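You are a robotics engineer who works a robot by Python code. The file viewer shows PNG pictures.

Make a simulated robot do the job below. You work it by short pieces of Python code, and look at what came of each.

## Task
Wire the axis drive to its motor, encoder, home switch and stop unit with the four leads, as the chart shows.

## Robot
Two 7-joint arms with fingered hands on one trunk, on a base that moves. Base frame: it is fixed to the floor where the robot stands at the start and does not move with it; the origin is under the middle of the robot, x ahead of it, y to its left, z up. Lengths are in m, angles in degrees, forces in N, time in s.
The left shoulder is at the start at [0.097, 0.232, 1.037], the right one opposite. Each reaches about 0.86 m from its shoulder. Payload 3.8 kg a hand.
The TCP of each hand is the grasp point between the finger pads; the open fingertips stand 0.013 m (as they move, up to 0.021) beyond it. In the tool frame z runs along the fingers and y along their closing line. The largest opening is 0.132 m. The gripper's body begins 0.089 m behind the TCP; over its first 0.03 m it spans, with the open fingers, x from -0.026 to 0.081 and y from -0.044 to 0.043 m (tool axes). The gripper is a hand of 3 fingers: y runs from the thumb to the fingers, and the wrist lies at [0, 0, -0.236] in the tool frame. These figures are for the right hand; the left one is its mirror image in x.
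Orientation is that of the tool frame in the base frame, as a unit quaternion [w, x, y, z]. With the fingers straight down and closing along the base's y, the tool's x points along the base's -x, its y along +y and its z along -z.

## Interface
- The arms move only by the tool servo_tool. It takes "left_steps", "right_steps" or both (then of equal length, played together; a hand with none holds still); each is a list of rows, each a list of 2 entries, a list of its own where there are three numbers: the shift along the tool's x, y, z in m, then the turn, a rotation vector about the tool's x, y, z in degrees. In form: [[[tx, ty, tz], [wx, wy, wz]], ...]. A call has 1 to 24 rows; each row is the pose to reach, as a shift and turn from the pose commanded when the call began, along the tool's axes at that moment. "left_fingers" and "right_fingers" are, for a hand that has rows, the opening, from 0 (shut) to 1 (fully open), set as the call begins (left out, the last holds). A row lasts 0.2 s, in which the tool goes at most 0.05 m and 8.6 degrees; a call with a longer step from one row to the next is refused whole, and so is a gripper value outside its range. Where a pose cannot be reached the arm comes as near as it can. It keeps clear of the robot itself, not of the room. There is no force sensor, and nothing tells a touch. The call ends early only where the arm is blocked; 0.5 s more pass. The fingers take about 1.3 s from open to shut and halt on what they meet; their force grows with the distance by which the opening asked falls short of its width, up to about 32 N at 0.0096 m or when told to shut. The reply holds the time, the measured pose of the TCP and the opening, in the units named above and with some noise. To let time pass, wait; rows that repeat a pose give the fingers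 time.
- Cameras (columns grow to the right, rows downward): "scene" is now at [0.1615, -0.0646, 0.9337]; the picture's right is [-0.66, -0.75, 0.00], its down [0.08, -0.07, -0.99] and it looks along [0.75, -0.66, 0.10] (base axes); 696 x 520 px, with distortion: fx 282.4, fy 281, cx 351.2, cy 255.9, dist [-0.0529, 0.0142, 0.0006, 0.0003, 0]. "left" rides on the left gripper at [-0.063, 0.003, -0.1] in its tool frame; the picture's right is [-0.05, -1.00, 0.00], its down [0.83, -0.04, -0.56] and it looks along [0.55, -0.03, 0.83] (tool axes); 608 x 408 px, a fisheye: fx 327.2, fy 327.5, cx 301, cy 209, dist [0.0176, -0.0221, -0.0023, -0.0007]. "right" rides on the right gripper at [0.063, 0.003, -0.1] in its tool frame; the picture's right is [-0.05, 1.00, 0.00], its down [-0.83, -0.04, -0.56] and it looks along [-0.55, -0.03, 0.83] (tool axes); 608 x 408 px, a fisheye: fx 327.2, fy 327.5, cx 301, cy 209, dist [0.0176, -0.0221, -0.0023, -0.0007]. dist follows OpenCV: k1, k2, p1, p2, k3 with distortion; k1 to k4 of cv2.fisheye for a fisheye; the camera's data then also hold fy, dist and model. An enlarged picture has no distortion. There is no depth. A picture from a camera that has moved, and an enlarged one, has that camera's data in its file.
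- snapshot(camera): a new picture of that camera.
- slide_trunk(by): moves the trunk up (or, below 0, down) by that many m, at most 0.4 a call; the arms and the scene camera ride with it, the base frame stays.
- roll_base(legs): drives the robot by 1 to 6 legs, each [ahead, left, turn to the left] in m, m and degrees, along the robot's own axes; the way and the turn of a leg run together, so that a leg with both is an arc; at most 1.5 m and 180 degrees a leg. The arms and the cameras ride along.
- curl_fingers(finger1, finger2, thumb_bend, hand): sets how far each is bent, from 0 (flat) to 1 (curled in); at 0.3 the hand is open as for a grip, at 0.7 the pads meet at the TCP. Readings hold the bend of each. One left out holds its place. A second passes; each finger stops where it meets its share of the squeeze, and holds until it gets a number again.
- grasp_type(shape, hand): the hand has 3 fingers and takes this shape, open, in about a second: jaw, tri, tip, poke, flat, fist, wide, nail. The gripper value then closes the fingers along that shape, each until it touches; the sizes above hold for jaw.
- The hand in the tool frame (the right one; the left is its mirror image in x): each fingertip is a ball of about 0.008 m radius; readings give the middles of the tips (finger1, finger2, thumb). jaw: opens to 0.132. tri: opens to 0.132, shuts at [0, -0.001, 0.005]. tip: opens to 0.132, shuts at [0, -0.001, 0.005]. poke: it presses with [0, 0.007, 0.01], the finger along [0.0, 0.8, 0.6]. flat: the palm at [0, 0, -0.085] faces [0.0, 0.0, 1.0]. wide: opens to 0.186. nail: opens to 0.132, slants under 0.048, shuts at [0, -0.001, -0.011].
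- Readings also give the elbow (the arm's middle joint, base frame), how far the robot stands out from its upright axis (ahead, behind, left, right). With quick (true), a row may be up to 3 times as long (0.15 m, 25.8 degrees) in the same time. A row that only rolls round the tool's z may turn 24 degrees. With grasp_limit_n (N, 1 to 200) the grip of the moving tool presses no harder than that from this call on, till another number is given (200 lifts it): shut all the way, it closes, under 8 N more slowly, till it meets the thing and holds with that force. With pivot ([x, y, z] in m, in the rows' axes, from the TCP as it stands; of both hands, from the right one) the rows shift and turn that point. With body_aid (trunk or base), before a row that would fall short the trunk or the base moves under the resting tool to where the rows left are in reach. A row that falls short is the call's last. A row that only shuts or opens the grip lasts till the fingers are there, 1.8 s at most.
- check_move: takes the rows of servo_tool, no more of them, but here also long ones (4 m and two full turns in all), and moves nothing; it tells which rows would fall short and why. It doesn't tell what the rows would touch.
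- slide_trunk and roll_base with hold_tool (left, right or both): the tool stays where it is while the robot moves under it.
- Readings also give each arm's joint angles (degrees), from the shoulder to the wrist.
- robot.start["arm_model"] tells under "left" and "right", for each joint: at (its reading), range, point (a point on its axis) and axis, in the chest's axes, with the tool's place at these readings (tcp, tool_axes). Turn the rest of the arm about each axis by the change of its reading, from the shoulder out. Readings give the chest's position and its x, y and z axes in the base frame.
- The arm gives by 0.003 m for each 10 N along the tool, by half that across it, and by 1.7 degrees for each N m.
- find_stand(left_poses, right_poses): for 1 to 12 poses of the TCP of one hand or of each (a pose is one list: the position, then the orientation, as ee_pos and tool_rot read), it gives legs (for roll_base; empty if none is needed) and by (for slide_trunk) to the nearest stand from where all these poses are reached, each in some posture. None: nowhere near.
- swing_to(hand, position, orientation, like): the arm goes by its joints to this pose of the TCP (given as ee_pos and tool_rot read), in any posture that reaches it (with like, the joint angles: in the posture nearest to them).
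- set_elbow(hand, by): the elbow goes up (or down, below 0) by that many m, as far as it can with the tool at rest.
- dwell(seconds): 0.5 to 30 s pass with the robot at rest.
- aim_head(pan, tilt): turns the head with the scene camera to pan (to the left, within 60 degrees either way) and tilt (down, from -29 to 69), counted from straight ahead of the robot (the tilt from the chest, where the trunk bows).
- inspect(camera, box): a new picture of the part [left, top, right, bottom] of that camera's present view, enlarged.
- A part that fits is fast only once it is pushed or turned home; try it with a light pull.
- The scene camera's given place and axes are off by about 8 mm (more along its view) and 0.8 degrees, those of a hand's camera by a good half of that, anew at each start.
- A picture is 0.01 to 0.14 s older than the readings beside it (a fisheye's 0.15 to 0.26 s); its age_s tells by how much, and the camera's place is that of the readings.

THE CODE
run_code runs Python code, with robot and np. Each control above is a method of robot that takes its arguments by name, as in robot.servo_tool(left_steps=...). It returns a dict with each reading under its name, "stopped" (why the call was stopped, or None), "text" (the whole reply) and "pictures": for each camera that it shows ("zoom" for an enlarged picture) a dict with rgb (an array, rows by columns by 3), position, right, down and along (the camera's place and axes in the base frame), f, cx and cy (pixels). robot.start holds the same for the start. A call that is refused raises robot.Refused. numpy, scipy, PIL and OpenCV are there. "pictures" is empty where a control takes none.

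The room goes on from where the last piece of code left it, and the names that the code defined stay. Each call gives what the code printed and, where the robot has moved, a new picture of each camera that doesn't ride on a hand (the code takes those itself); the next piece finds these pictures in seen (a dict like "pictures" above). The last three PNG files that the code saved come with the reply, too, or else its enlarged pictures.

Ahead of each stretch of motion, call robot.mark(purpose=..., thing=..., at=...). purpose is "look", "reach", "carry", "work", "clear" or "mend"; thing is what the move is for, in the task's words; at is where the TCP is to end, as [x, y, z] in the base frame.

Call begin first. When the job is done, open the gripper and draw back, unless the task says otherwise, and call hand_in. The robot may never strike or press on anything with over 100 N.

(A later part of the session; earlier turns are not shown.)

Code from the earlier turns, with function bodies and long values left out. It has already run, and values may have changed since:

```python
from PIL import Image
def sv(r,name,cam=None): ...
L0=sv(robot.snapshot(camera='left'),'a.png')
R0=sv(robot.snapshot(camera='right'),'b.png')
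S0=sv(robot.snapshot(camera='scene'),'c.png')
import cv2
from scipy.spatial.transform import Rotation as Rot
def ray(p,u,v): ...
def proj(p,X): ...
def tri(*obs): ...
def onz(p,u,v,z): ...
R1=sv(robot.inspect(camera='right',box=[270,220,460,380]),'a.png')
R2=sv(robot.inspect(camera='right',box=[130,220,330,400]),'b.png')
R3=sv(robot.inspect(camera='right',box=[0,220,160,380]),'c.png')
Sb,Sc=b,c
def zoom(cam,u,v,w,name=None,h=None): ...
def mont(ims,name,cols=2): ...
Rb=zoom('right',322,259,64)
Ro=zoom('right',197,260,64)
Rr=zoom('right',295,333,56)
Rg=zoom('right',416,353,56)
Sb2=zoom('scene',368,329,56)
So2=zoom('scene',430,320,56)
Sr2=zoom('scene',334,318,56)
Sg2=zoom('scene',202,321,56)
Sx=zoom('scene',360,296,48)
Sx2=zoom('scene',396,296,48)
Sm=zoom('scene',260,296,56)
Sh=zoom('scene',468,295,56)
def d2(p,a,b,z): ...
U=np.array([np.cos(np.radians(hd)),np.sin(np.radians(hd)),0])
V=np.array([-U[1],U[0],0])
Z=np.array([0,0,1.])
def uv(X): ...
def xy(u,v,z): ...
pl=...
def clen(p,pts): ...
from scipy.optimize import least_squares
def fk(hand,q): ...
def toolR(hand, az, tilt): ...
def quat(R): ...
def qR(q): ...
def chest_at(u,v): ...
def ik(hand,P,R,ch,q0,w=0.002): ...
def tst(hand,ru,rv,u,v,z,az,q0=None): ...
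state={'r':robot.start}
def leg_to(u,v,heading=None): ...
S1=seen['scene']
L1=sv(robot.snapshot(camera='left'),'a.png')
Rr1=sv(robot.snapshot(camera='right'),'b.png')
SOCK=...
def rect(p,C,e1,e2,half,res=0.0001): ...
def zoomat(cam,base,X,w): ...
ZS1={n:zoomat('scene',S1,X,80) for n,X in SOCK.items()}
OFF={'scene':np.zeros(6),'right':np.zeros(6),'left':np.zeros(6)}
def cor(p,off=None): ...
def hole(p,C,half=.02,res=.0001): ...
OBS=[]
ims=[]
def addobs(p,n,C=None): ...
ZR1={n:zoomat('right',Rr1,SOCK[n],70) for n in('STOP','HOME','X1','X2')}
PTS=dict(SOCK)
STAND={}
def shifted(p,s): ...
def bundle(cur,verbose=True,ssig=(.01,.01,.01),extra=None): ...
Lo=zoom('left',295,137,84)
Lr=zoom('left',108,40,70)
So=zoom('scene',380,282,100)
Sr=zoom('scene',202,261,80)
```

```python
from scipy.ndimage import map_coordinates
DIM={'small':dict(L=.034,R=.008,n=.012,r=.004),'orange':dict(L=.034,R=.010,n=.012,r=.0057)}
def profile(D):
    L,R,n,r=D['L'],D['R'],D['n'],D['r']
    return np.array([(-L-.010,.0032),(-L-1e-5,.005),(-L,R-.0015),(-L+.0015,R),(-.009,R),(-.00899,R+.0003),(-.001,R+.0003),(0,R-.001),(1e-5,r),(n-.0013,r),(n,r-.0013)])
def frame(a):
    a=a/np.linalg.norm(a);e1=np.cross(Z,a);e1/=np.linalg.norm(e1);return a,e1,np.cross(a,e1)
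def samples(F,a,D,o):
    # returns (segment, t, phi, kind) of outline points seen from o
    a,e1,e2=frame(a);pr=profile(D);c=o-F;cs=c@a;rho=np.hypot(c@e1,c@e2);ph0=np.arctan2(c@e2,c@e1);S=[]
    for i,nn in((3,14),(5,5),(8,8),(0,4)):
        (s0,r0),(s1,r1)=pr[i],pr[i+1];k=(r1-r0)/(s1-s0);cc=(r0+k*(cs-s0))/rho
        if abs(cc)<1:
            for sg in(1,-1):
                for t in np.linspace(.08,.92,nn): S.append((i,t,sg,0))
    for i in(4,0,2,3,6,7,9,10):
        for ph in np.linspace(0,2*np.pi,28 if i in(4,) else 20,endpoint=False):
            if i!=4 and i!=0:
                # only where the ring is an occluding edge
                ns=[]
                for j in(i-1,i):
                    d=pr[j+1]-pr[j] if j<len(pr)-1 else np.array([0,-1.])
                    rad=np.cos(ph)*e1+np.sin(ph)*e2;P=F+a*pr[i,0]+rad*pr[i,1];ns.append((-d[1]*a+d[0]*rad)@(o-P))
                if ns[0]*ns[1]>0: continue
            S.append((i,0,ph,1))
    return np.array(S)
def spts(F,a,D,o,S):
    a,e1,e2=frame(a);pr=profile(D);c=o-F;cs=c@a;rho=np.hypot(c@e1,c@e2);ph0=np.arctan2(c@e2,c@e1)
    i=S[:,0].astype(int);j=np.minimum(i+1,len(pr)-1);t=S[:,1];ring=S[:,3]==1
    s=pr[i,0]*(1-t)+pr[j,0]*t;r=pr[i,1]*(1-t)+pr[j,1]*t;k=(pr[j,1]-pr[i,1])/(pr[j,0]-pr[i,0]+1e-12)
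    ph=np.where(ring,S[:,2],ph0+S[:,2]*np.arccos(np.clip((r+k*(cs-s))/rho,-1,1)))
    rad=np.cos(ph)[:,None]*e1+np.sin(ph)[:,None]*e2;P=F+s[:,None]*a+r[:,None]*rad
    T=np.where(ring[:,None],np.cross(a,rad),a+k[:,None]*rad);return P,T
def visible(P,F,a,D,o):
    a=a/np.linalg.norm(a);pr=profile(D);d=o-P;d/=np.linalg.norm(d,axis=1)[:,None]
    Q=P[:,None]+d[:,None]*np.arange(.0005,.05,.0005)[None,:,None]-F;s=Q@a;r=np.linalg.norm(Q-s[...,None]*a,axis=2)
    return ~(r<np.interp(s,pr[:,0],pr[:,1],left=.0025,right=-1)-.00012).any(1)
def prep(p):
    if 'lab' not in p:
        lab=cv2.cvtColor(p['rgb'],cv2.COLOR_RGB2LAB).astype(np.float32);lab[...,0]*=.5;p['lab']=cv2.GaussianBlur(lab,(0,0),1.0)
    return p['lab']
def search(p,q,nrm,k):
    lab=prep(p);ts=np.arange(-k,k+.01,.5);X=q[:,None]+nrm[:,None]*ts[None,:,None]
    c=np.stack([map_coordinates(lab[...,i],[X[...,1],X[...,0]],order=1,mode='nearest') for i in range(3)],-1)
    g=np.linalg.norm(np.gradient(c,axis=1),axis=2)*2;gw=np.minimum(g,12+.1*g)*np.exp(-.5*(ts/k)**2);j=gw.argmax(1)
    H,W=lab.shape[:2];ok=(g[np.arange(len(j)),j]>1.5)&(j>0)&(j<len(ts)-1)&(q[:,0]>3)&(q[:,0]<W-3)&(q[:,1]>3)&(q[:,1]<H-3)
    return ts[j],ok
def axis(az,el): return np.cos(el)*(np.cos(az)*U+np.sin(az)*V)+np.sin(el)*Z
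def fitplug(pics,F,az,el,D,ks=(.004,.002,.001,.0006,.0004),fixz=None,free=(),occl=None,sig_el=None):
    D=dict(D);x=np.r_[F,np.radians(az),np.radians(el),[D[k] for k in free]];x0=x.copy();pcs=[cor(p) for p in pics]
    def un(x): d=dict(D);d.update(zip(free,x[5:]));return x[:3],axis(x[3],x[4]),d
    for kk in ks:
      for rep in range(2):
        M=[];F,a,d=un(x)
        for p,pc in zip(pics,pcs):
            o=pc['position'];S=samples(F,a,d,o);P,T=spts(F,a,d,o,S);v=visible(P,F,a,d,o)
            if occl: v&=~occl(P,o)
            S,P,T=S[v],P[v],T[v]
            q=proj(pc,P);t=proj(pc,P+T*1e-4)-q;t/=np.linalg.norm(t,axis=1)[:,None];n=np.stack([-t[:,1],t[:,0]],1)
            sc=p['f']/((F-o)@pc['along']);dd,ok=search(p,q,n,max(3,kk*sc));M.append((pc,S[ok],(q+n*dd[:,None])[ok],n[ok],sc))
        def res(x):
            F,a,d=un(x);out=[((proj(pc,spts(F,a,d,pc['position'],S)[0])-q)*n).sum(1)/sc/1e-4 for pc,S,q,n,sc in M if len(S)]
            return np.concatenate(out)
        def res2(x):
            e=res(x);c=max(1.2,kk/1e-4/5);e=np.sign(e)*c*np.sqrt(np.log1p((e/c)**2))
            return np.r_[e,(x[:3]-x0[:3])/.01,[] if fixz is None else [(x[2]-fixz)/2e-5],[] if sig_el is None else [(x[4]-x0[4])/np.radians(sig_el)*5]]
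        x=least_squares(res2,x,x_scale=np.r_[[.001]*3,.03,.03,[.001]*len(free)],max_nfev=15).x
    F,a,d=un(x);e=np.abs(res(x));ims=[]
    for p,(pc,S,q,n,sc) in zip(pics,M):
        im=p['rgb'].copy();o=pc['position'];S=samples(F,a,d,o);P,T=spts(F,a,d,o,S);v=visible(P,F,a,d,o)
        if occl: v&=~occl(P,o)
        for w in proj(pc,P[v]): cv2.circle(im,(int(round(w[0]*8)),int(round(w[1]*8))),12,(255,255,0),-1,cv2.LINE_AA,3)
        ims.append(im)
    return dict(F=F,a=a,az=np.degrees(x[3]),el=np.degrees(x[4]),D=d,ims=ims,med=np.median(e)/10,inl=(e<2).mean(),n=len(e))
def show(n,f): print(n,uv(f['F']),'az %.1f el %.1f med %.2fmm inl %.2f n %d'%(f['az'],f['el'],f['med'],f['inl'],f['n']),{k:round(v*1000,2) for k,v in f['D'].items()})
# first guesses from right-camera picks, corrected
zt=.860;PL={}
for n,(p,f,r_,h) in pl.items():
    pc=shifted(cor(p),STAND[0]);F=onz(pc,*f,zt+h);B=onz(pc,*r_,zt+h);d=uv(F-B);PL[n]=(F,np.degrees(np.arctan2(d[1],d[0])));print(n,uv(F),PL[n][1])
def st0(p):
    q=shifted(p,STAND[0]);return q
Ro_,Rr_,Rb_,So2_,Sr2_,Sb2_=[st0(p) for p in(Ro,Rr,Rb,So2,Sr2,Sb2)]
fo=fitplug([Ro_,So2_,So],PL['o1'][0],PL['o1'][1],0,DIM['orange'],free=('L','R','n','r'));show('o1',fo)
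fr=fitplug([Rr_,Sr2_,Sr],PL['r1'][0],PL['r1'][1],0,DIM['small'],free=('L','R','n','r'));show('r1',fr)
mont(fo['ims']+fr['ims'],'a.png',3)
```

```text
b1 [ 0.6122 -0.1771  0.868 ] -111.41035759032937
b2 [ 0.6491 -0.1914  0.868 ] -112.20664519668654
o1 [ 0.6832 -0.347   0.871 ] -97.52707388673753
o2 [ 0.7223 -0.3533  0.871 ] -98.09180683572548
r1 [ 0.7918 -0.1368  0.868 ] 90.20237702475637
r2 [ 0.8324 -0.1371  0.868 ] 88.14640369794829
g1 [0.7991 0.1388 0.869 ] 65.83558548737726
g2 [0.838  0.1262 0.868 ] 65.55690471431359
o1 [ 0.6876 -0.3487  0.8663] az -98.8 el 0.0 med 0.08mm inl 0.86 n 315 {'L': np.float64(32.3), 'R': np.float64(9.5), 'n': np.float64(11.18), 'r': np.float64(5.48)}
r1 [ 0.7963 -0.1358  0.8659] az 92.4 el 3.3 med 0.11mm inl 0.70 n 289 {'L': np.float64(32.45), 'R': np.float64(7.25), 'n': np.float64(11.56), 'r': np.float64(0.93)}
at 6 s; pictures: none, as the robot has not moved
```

View /workdir/runs/start0/a.png

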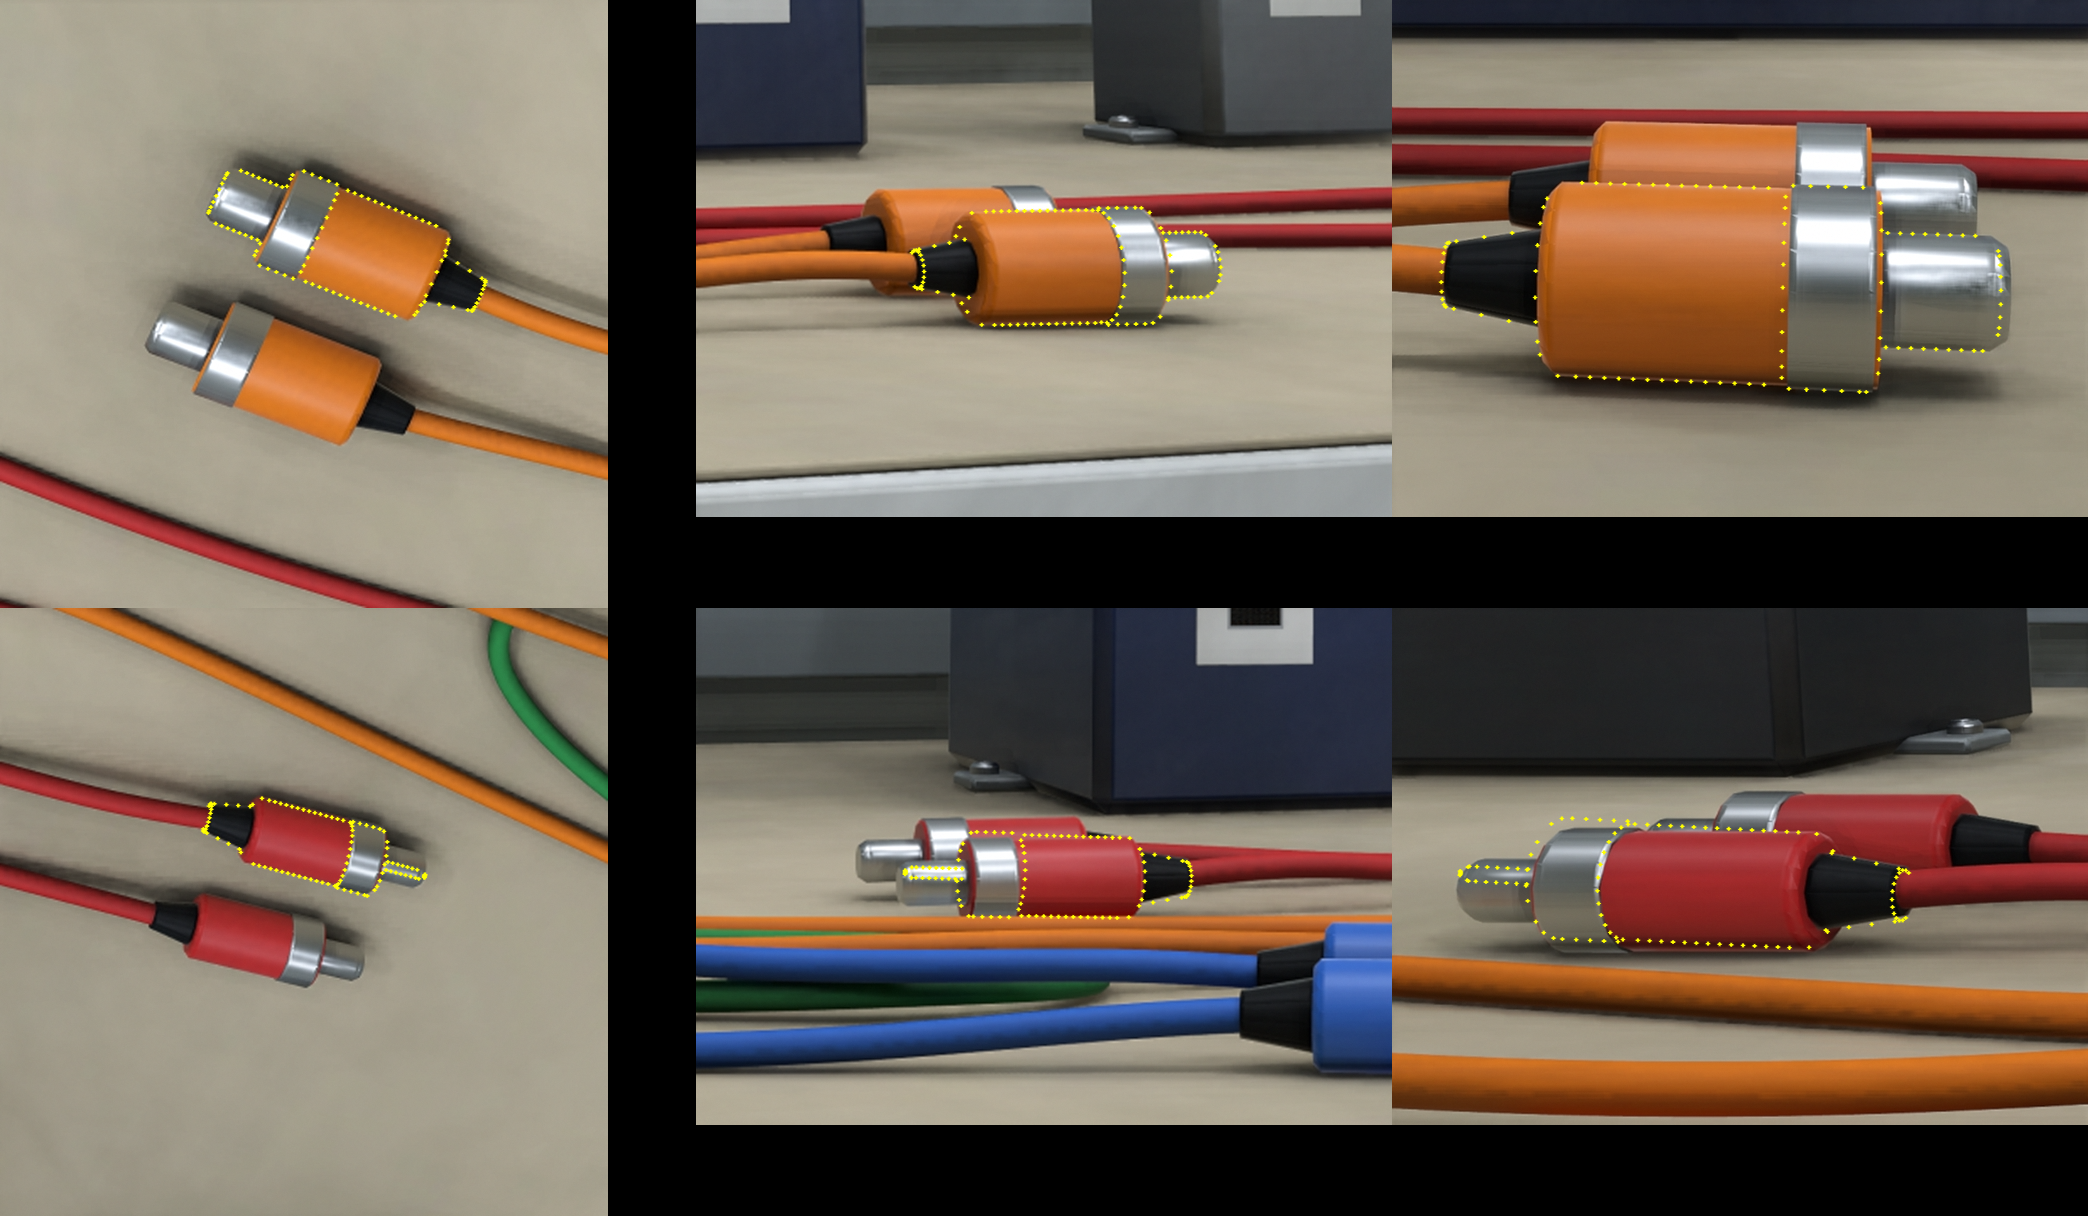

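```python
def profile(D):
    L,R,n,r=D['L'],D['R'],D['n'],D['r']
    return np.array([(-L-.0095,.0033),(-L-1e-5,.005),(-L,R-.0015),(-L+.0015,R),(-.0083,R),(-.00829,R+.0003),(-.0008,R+.0003),(0,R-.001),(1e-5,r),(n-.0013,r),(n,r-.0013)])
DIM={'small':dict(L=.032,R=.0075,n=.012,r=.004),'orange':dict(L=.032,R=.0095,n=.012,r=.0055)}
zt=.8565
for n,(p,f,r_,h) in pl.items():
    pc=shifted(cor(p),STAND[0]);F=onz(pc,*f,zt+h);B=onz(pc,*r_,zt+h);d=uv(F-B);PL[n]=(F,np.degrees(np.arctan2(d[1],d[0])))
KS=(.002,.001,.0006,.0004)
fo=fitplug([Ro_,So2_,So],fo['F'],fo['az'],0,DIM['orange'],ks=KS[1:],free=('L','R','n','r'));show('o1',fo)
fr=fitplug([Rr_,Sr2_,Sr],xy(.7963,-.1358,zt+.0078),90,0,DIM['small'],ks=KS[1:],free=('L','R','n','r'));show('r1',fr)
fb=fitplug([Rb_,Sb2_],*PL['b1'],0,DIM['small'],ks=KS,sig_el=1);fb=fitplug([Rb_,Sb2_],fb['F'],fb['az'],0,DIM['small'],ks=KS[1:],free=('L','R','n','r'));show('b1',fb)
FT={}
for n,p,dm in(('o1',Ro_,'orange'),('o2',Ro_,'orange'),('r1',Rr_,'small'),('r2',Rr_,'small'),('b1',Rb_,'small'),('b2',Rb_,'small')):
    FT[n]=fitplug([p],*PL[n],0,DIM[dm],ks=KS,fixz=zt+DIM[dm]['R']+.0003,sig_el=.1);show(n,FT[n])
ims=[]
for n,p in(('o1',Lo),('o2',Lo),('r1',Lr),('r2',Lr)):
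    im=p['rgb'].copy();f=FT[n]
    for X in(f['F'],f['F']-f['a']*.032,f['F']+f['a']*.012): cv2.drawMarker(im,tuple(int(t) for t in proj(cor(p),X)[0]),(0,255,255),cv2.MARKER_CROSS,20,1)
    ims.append(im)
mont(fr['ims']+fb['ims']+ims,'b.png',3)
```

```text
o1 [ 0.6876 -0.3483  0.8663] az -98.7 el 0.0 med 0.08mm inl 0.85 n 323 {'L': np.float64(32.05), 'R': np.float64(9.5), 'n': np.float64(11.58), 'r': np.float64(5.48)}
r1 [ 0.7979 -0.1361  0.864 ] az 89.9 el 0.2 med 0.09mm inl 0.83 n 323 {'L': np.float64(32.24), 'R': np.float64(7.52), 'n': np.float64(12.09), 'r': np.float64(3.95)}
b1 [ 0.6157 -0.1751  0.8636] az -111.5 el 0.1 med 0.09mm inl 0.76 n 187 {'L': np.float64(32.18), 'R': np.float64(7.49), 'n': np.float64(11.95), 'r': np.float64(3.95)}
o1 [ 0.6876 -0.3481  0.8663] az -98.8 el 0.0 med 0.09mm inl 0.85 n 109 {'L': 32.0, 'R': 9.5, 'n': 12.0, 'r': 5.5}
o2 [ 0.7274 -0.3542  0.8663] az -98.8 el 0.0 med 0.10mm inl 0.77 n 111 {'L': 32.0, 'R': 9.5, 'n': 12.0, 'r': 5.5}
r1 [ 0.7975 -0.1364  0.8643] az 89.7 el 0.0 med 0.11mm inl 0.74 n 114 {'L': 32.0, 'R': 7.5, 'n': 12.0, 'r': 4.0}
r2 [ 0.8378 -0.1369  0.8643] az 89.6 el 0.0 med 0.12mm inl 0.76 n 114 {'L': 32.0, 'R': 7.5, 'n': 12.0, 'r': 4.0}
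b1 [ 0.6151 -0.1756  0.8643] az -111.5 el 0.0 med 0.00mm inl 0.87 n 106 {'L': 32.0, 'R': 7.5, 'n': 12.0, 'r': 4.0}
b2 [ 0.6526 -0.1901  0.8643] az -111.2 el 0.0 med 0.01mm inl 0.86 n 106 {'L': 32.0, 'R': 7.5, 'n': 12.0, 'r': 4.0}
at 6 s; pictures: none, as the robot has not moved
```

View /workdir/runs/start0/b.png

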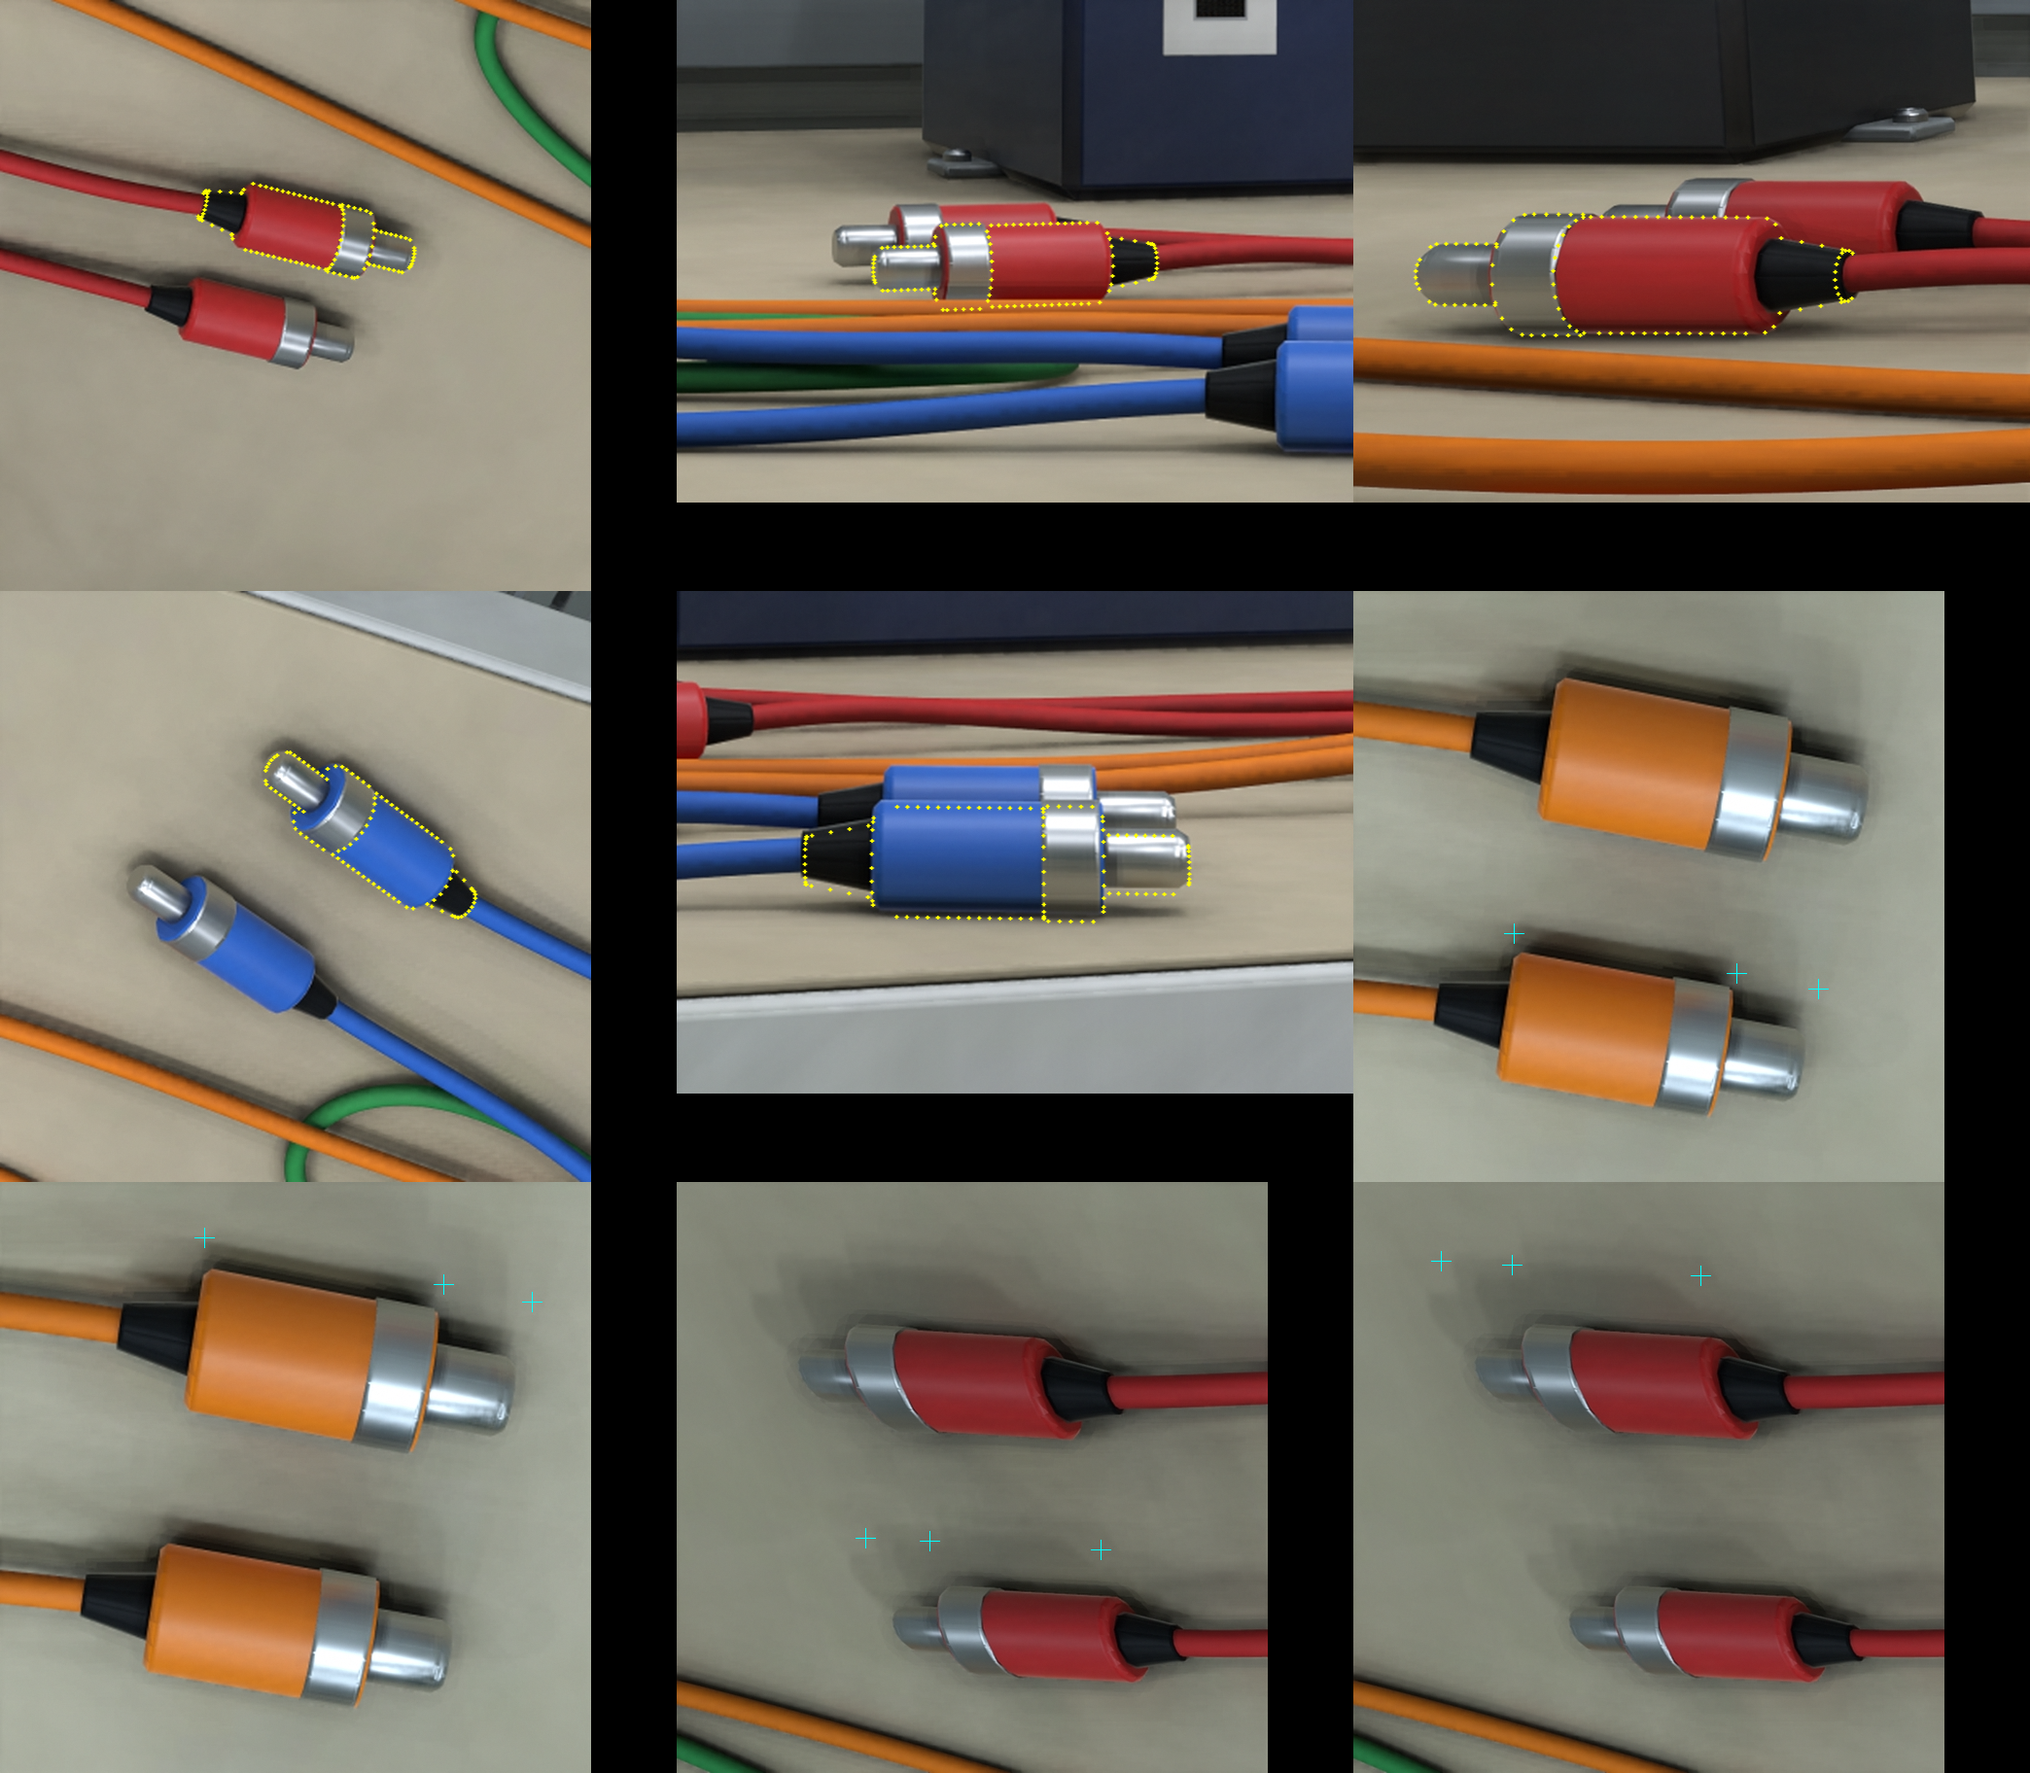

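```python
def tips(r,h):
    R=qR(r[h+'_tool_rot']);return np.array(r[h+'_ee_pos'])+np.array(r[h+'_fingertips'])@R.T,R
def fitball(p,C,zax,rad=.008,span=100,ks=(.004,.002,.001,.0005),nail=None):
    pc=cor(p);o=pc['position'];d=C-o;dist=np.linalg.norm(d);d/=dist
    e1=zax-d*(zax@d);e1/=np.linalg.norm(e1);e2=np.cross(d,e1);x=np.array([0,0,rad]);ph=np.radians(np.linspace(-span,span,60))
    dirs=np.cos(ph)[:,None]*e1+np.sin(ph)[:,None]*e2
    if nail is not None: dirs=dirs[dirs@nail<.55]
    def pts(x): return C+x[0]*e1+x[1]*e2+x[2]*dirs
    sc=p['f']/((C-o)@pc['along'])
    for k in ks:
      for rep in range(2):
        q=proj(pc,pts(x));n=proj(pc,pts(x)+dirs*1e-4)-q;n/=np.linalg.norm(n,axis=1)[:,None];dd,ok=search(p,q,n,max(3,k*sc));t=q+n*dd[:,None]
        x=least_squares(lambda x:np.r_[(((proj(pc,pts(x))-t)*n).sum(1)/sc*1e4)[ok],(x[2]-rad)/3e-5],x,loss='cauchy',f_scale=max(1,k*2e3),x_scale=.001).x
    im=p['rgb'].copy()
    for w in proj(pc,pts(x)): cv2.circle(im,(int(w[0]),int(w[1])),1,(255,255,0),-1)
    c=proj(pc,C+x[0]*e1+x[1]*e2)[0];cv2.drawMarker(im,(int(c[0]),int(c[1])),(255,0,0),cv2.MARKER_CROSS,20,1)
    c0=proj(pc,C)[0];cv2.drawMarker(im,(int(c0[0]),int(c0[1])),(0,255,255),cv2.MARKER_TILTED_CROSS,14,1)
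    return c,x,im
r=state['r'];ims=[];BALL=[]
for cam,base,h,idx,w in(('left',L1,'left',(0,2),90),('right',Rr1,'right',(0,2),90),('scene',S1,'left',(0,1,2),80)):
    T,R=tips(r,h)
    for i in idx:
        p=zoomat(cam,cor(base),T[i],w);p['stand']=1
        c,x,im=fitball(p,T[i],R[:,2],span=80,nail=R[:,1]*(1 if i<2 else -1));print(cam,i,x*1000);ims.append(cv2.resize(im,None,fx=.7,fy=.7));BALL.append((p,T[i],c))
mont(ims,'c.png',4)
Image.open('c.png').save('c2.png')
```

```text
left 0 [-4.2184  4.0279 11.1451]
left 2 [-3.3313 -3.4706  7.999 ]
right 0 [ 2.3372 -6.1171  7.3566]
right 2 [-2.0934  0.4311  8.0165]
scene 0 [ 4.1739 -0.4294  7.9995]
scene 1 [ 5.2944 -0.4626  7.9971]
scene 2 [5.8069 1.4612 8.0046]
at 6 s; pictures: c.png, c2.png
```

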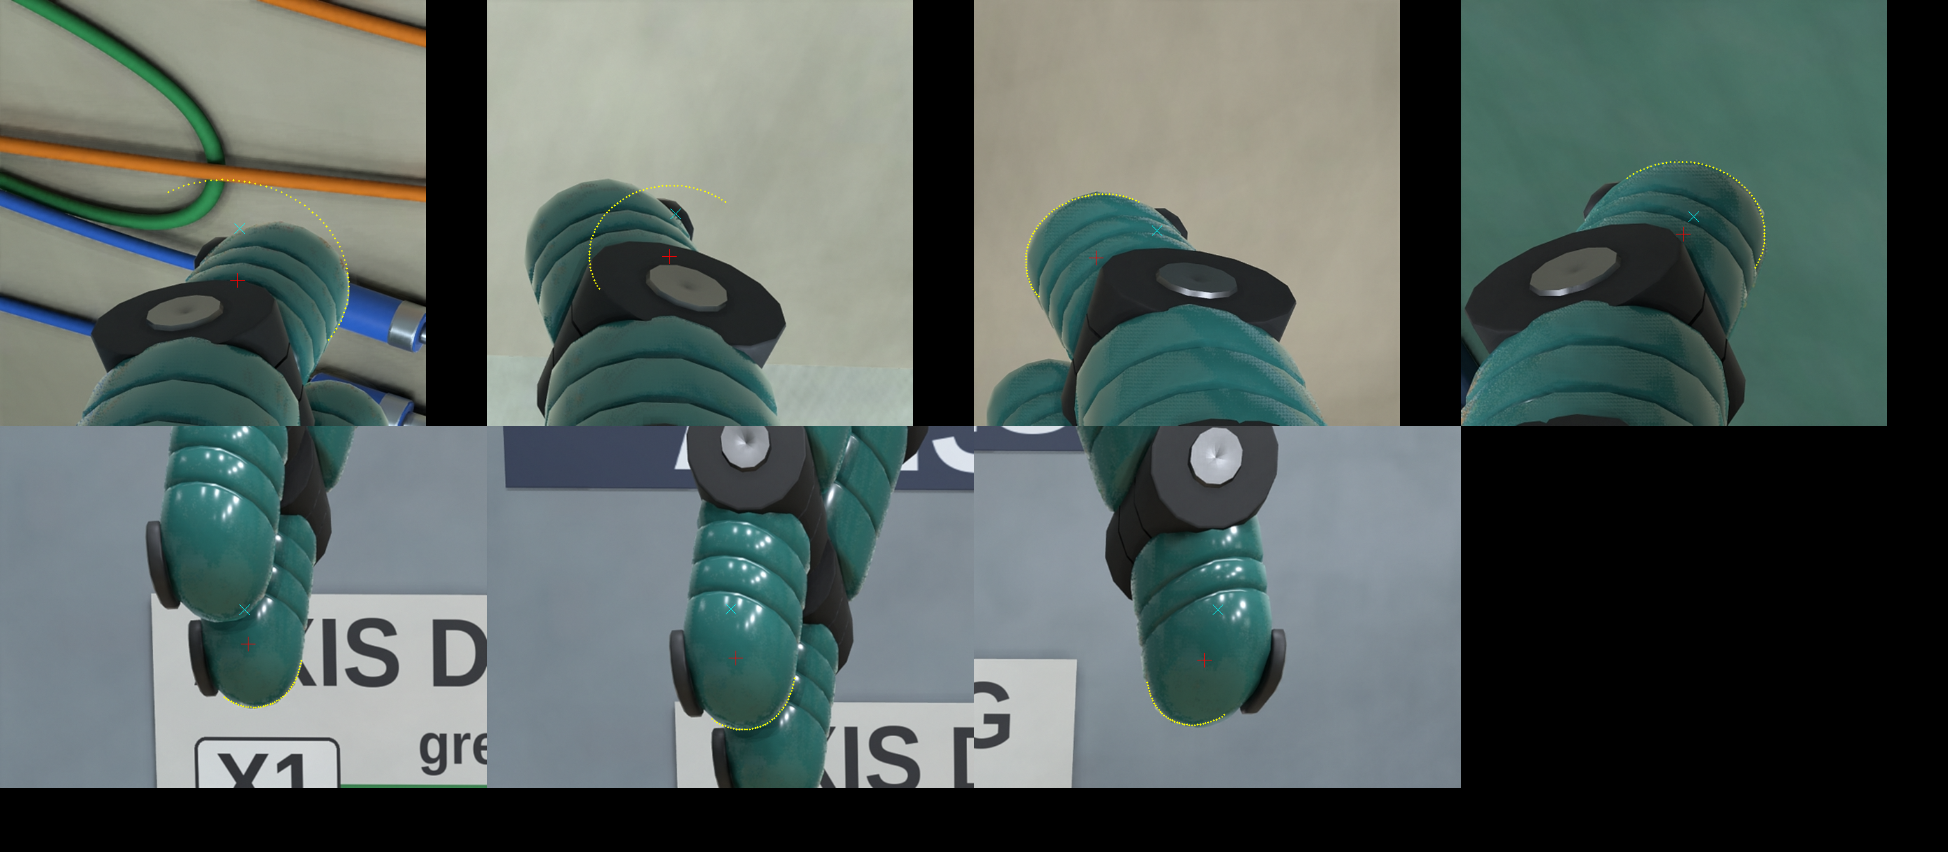

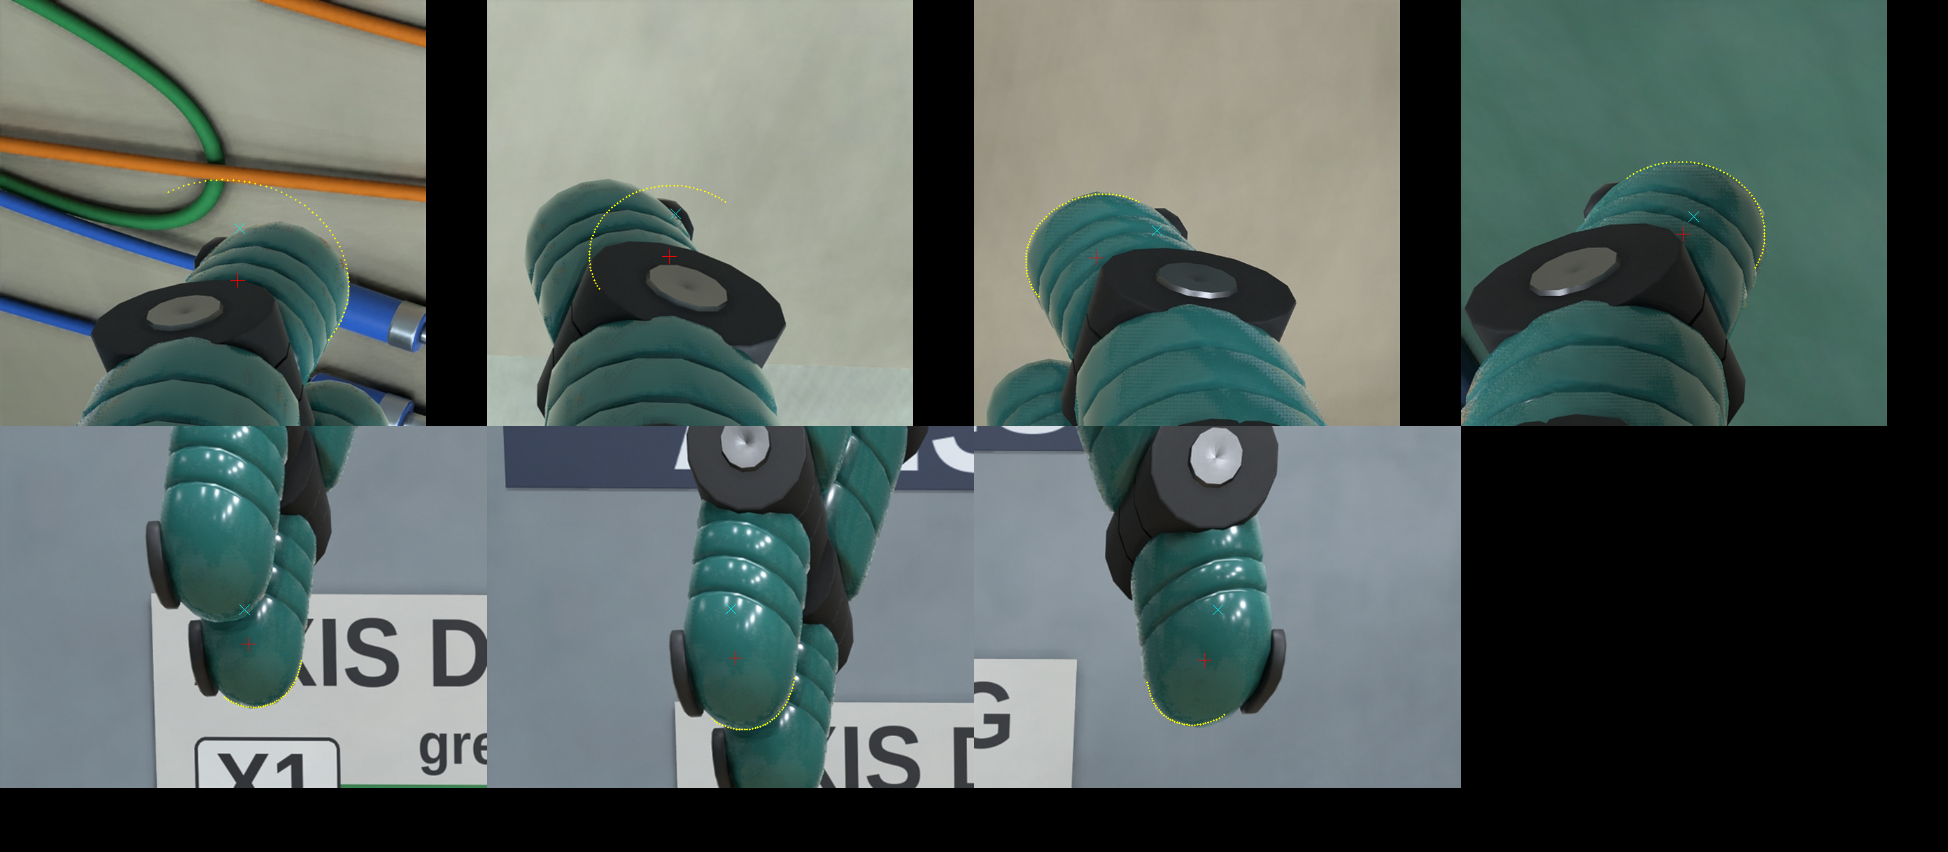

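```python
def atpix(p,q,C):
    pc=cor(p);o,d=ray(pc,*q);return o+d*np.linalg.norm(C-o)
T,R=tips(r,'left');ims=[]
for k,(i,q) in enumerate(((0,(283/.7,293/.7)),(2,(111/.7,250/.7)))):
    p=BALL[k][0];c,x,im=fitball(p,atpix(p,q,T[i]),R[:,2],rad=.0075,span=80,ks=(.0015,.001,.0005),nail=R[:,1]*(1 if i<2 else -1));BALL[k]=(p,T[i],c);ims.append(im);print(x)
T,R=tips(r,'right')
for k,i in((2,0),(3,2)):
    p=BALL[k][0];c,x,im=fitball(p,atpix(p,BALL[k][2],T[i]),R[:,2],rad=.0076,span=80,ks=(.0015,.001,.0005),nail=R[:,1]*(1 if i<2 else -1));BALL[k]=(p,T[i],c);ims.append(im);print(x)
def plugobs(p,n,F,az,dm,ks=KS,orig=None):
    f=fitplug([p],F,az,0,DIM[dm],ks=ks,sig_el=.2);pc=cor(p)
    for suf,X in(('F',f['F']),('B',f['F']-f['a']*.032)):
        OBS.append((orig or p,n+suf,proj(pc,X)[0]));PTS.setdefault(n+suf,X)
    show(n,f);ims.append(f['ims'][0]);return f
for n,p,o_,dm in(('o1',Ro_,Ro,'orange'),('o2',Ro_,Ro,'orange'),('r1',Rr_,Rr,'small'),('r2',Rr_,Rr,'small'),('b1',Rb_,Rb,'small'),('b2',Rb_,Rb,'small')):
    o_['stand']=0;plugobs(p,n,FT[n]['F'],FT[n]['az'],dm,KS[1:],o_)
for n,p,o_,dm in(('o1',So2_,So2,'orange'),('r1',Sr2_,Sr2,'small'),('b1',Sb2_,Sb2,'small')):
    o_['stand']=0;plugobs(p,n,FT[n]['F'],FT[n]['az'],dm,KS[1:],o_)
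plugobs(So,'o1',fo['F'],fo['az'],'orange',KS[1:]);plugobs(Sr,'r1',fr['F'],fr['az'],'small',KS[1:])
for n,p,q,dm in(('o1',Lo,(380,476),'orange'),('o2',Lo,(440,205),'orange'),('r1',Lr,(280,460),'small'),('r2',Lr,(190,200),'small')):
    plugobs(p,n,atpix(p,q,FT[n]['F']),FT[n]['az'],dm)
mont([cv2.resize(i,None,fx=.6,fy=.6) for i in ims],'a.png',5)
```

```text
[ 0.0005 -0.0007  0.007 ]
[0.0003 0.0003 0.0077]
[-0.      0.      0.0074]
[0.0004 0.0002 0.0076]
o1 [ 0.6895 -0.3482  0.8644] az -98.7 el -0.0 med 0.02mm inl 0.82 n 109 {'L': 32.0, 'R': 9.5, 'n': 12.0, 'r': 5.5}
o2 [ 0.7273 -0.3542  0.8664] az -98.8 el 0.0 med 0.10mm inl 0.78 n 111 {'L': 32.0, 'R': 9.5, 'n': 12.0, 'r': 5.5}
r1 [ 0.7956 -0.1371  0.8657] az 89.8 el 0.0 med 0.12mm inl 0.74 n 114 {'L': 32.0, 'R': 7.5, 'n': 12.0, 'r': 4.0}
r2 [ 0.8341 -0.138   0.8669] az 89.7 el 0.0 med 0.12mm inl 0.83 n 113 {'L': 32.0, 'R': 7.5, 'n': 12.0, 'r': 4.0}
b1 [ 0.615  -0.1757  0.8644] az -111.5 el 0.0 med 0.01mm inl 0.86 n 106 {'L': 32.0, 'R': 7.5, 'n': 12.0, 'r': 4.0}
b2 [ 0.6526 -0.1901  0.8643] az -111.2 el 0.0 med 0.01mm inl 0.83 n 107 {'L': 32.0, 'R': 7.5, 'n': 12.0, 'r': 4.0}
o1 [ 0.685  -0.3457  0.8666] az -99.6 el 0.0 med 0.08mm inl 0.84 n 109 {'L': 32.0, 'R': 9.5, 'n': 12.0, 'r': 5.5}
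r1 [ 0.8092 -0.1393  0.863 ] az 86.7 el -0.1 med 0.09mm inl 0.85 n 101 {'L': 32.0, 'R': 7.5, 'n': 12.0, 'r': 4.0}
b1 [ 0.6106 -0.1728  0.8653] az -110.9 el -0.0 med 0.07mm inl 0.88 n 120 {'L': 32.0, 'R': 7.5, 'n': 12.0, 'r': 4.0}
o1 [ 0.6863 -0.3484  0.8666] az -98.5 el 0.0 med 0.03mm inl 1.00 n 114 {'L': 32.0, 'R': 9.5, 'n': 12.0, 'r': 5.5}
r1 [ 0.7957 -0.1376  0.8643] az 89.6 el 0.0 med 0.06mm inl 0.96 n 105 {'L': 32.0, 'R': 7.5, 'n': 12.0, 'r': 4.0}
o1 [ 0.6719 -0.3462  0.8589] az -98.5 el -0.0 med 0.00mm inl 0.82 n 113 {'L': 32.0, 'R': 9.5, 'n': 12.0, 'r': 5.5}
o2 [ 0.7125 -0.3523  0.861 ] az -98.6 el 0.0 med 0.00mm inl 0.85 n 110 {'L': 32.0, 'R': 9.5, 'n': 12.0, 'r': 5.5}
r1 [ 0.7824 -0.1348  0.8607] az 89.2 el 0.0 med 0.09mm inl 0.83 n 103 {'L': 32.0, 'R': 7.5, 'n': 12.0, 'r': 4.0}
r2 [ 0.8226 -0.1328  0.8575] az 89.3 el 0.0 med 0.08mm inl 0.83 n 93 {'L': 32.0, 'R': 7.5, 'n': 12.0, 'r': 4.0}
at 6 s; pictures: none, as the robot has not moved
```

```python
def ballres(of,raw=False):
    out=[]
    for p,C,c in BALL:
        if '_d' not in p:
            R=np.stack([p['right'],p['down'],p['along']],1);u_,_,vt=np.linalg.svd(R);p['_R']=u_@vt;p['_d']={}
        key=tuple(c)
        if key not in p['_d']: p['_d'][key]=p['_R'].T@ray(p,*c)[1]
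        d=p['_d'][key];o=of[p['cam']]
        Y=Rot.from_rotvec(o[3:]).as_matrix().T@(p['_R'].T@(C-p['position'])-o[:3]);out.append(Y-d*(Y@d))
    return np.array(out)
def extra(of,P,S):
    out=list(ballres(of).ravel()/.0006)
    zs=[P[n][2]-(.0098 if n[0]=='o' else .0078) for n in P if n[0] in'orb' and n[1] in'12'];out+=list((np.array(zs)-np.mean(zs))/.0003)
    for n in P:
        if n[0] in'orb' and n[-1]=='F': out.append((np.linalg.norm(P[n]-P[n[:-1]+'B'])-.032)/.0002)
    for c,k in zip(('scene','right','left'),(1,.55,.55)): pass
    return out
bundle(1,extra=extra,ssig=(.005,.005,.004))
print(np.round(np.linalg.norm(ballres(OFF),axis=1)*1000,1))
```

```text
scene [-1.7504 -5.197  -2.124 ] [ 0.6925 -0.1269 -0.1938]
right [ 3.8541 -2.5829 -4.2116] [ 0.0227 -0.6764 -0.2932]
left [  2.2149  -4.1089 -11.7865] [0.0555 0.0377 0.32  ]
stand 0 [1.3066 1.019 ] 0.009514173272535334
ENC [ 0.9872 -0.0313  0.9115]
HOME [ 0.9818 -0.6154  0.9117]
MOT [0.9885 0.0409 0.9115]
STOP [ 0.9804 -0.7553  0.9117]
X1 [ 0.9853 -0.2555  0.9116]
X2 [ 0.9847 -0.3155  0.9116]
X3 [ 0.9848 -0.3757  0.9116]
X4 [ 0.9845 -0.4359  0.9116]
b1B [ 0.6241 -0.1468  0.8686]
b1F [ 0.6123 -0.1765  0.8686]
b2B [ 0.661  -0.1616  0.8686]
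b2F [ 0.6493 -0.1914  0.8686]
o1B [ 0.6891 -0.317   0.8706]
o1F [ 0.6841 -0.3485  0.8706]
o2B [ 0.7285 -0.3232  0.8706]
o2F [ 0.7235 -0.3548  0.8706]
r1B [ 0.7932 -0.1702  0.8686]
r1F [ 0.7936 -0.1382  0.8686]
r2B [ 0.8331 -0.1705  0.8687]
r2F [ 0.8336 -0.1385  0.8686]
res mm [0.1 0.1 0.1 0.  0.2 0.3 0.3 0.3 0.1 0.1 0.1 0.  0.1 0.2 0.1 0.3 0.2 0.1
 0.3 0.1 0.3 0.3 0.4 0.4 0.3 0.2 0.2 0.1 0.1 0.1 0.1 0.1 0.3 0.3 0.4 0.1
 0.1 0.1 0.3 0.3 0.1 0.3 0.5 0.1 0.  0.1 0.1 0.2 0.2 0.1 0.1 0.2 0.  0.1
 0.3]
[0.4 0.1 1.1 0.5 0.9 0.3 0.6]
at 6 s; pictures: none, as the robot has not moved
```

```python
hd=-23.95
U=np.array([np.cos(np.radians(hd)),np.sin(np.radians(hd)),0]);V=np.array([-U[1],U[0],0])
zt=.8608
from scipy.interpolate import CubicSpline,PchipInterpolator
from scipy.spatial.transform import Slerp
def pose(h,r=None):
    r=r or state['r'];return np.array(r[h+'_ee_pos']),qR(r[h+'_tool_rot'])
def TR(h,az,tilt): return toolR(h,hd+az,tilt)
def bez(C,t):
    C=np.array(C,float)
    while len(C)>1: C=C[:-1]*(1-t)+C[1:]*t
    return C[0]
def path(h,P1,R1,via=(),n=None,rot=(0,1),step=.042,ang=7.6,start=None,nmin=2):
    P0,R0=start or pose(h);C=[P0]+list(via)+[P1];ts=np.linspace(0,1,200);B=np.array([bez(C,t) for t in ts])
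    s=np.r_[0,np.cumsum(np.linalg.norm(np.diff(B,axis=0),axis=1))];rv=Rot.from_matrix(R0.T@R1).as_rotvec()
    def gen(n):
        w=np.minimum(np.minimum(np.arange(n)+.8,n-np.arange(n)-.4)/2.5,1);f=np.cumsum(w)/w.sum()
        P=np.stack([np.interp(f*s[-1],s,B[:,k]) for k in range(3)],1) if s[-1]>1e-9 else np.repeat([P1],n,0)
        g=np.clip((f-rot[0])/(rot[1]-rot[0]),0,1)
        return [(p,R0@Rot.from_rotvec(rv*k).as_matrix()) for p,k in zip(P,g)],np.diff(np.r_[0,f]).max()*s[-1],np.diff(np.r_[0,g]).max()*np.degrees(np.linalg.norm(rv))
    if n is None:
        n=nmin
        while gen(n)[1]>step or gen(n)[2]>ang: n+=1
    return gen(n)[0]
def rows(h,ps,start=None):
    P0,R0=start or pose(h)
    return [[[float(v) for v in R0.T@(p-P0)],[float(v) for v in np.degrees(Rot.from_matrix(R0.T@R).as_rotvec())]] for p,R in ps]
def rep(r,hs=('left','right')):
    print('t',r['clock'],'stopped',r['stopped'])
    for h in hs:
        P,R=pose(h,r);f=-R[:,0] if h=='right' else R[:,0];fu=uv(f)
        print(h,uv(P),'az %.2f tilt %.2f roll %.2f w %.4f'%(np.degrees(np.arctan2(fu[1],fu[0])),np.degrees(np.arcsin(fu[2])),np.degrees(np.arcsin(R[2,1])),r[h+'_gripper_width']),r[h+'_joint angles'],r[h+'_fingertips'])
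def servo(**kw):
    r=robot.servo_tool(**kw);state['r']=r;rep(r,[h for h in('left','right') if h+'_steps' in kw]);return r
def mark(p,t,at): robot.mark(purpose=p,thing=t,at=[float(v) for v in at])
def paz(n): d=uv(PTS[n+'F']-PTS[n+'B']);return np.degrees(np.arctan2(d[1],d[0]))
az=paz('r2');a=axis(np.radians(az),0);print(az,uv(PTS['r2F']))
PG=PTS['r2F']-a*.022+Z*.05
pr=path('right',PG,TR('right',az,4),via=[PG+Z*.10-V*.12]);print(len(pr))
pl_=path('left',xy(.66,.12,1.0),TR('left',-111,4),n=len(pr),via=[xy(.72,-.05,1.03)])
c=robot.check_move(right_steps=rows('right',pr),left_steps=rows('left',pl_));print(c['text'])
```

```text
89.6325978367821 [ 0.8349 -0.1305  0.8686]
19
right hand would fall short: row 10, 11, 12, 13, 14, 15, 16, 17, 18, 19 (row 10: joint 2 at its end (1 is at the shoulder); short by 0.028 m and 4.0 degrees; the last pose is in reach with the trunk moved by 0.1 m; with body_aid the robot looks for a place from which the rows are in reach)
left fingertips at the last pose, as now bent (base frame): [[0.609, -0.098, 0.994], [0.592, -0.115, 0.996], [0.706, -0.211, 0.996]]
right fingertips at the last pose, as now bent (base frame): [[0.63, -0.46, 0.912], [0.64, -0.438, 0.914], [0.771, -0.511, 0.914]]
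at 6 s; pictures: scene
```

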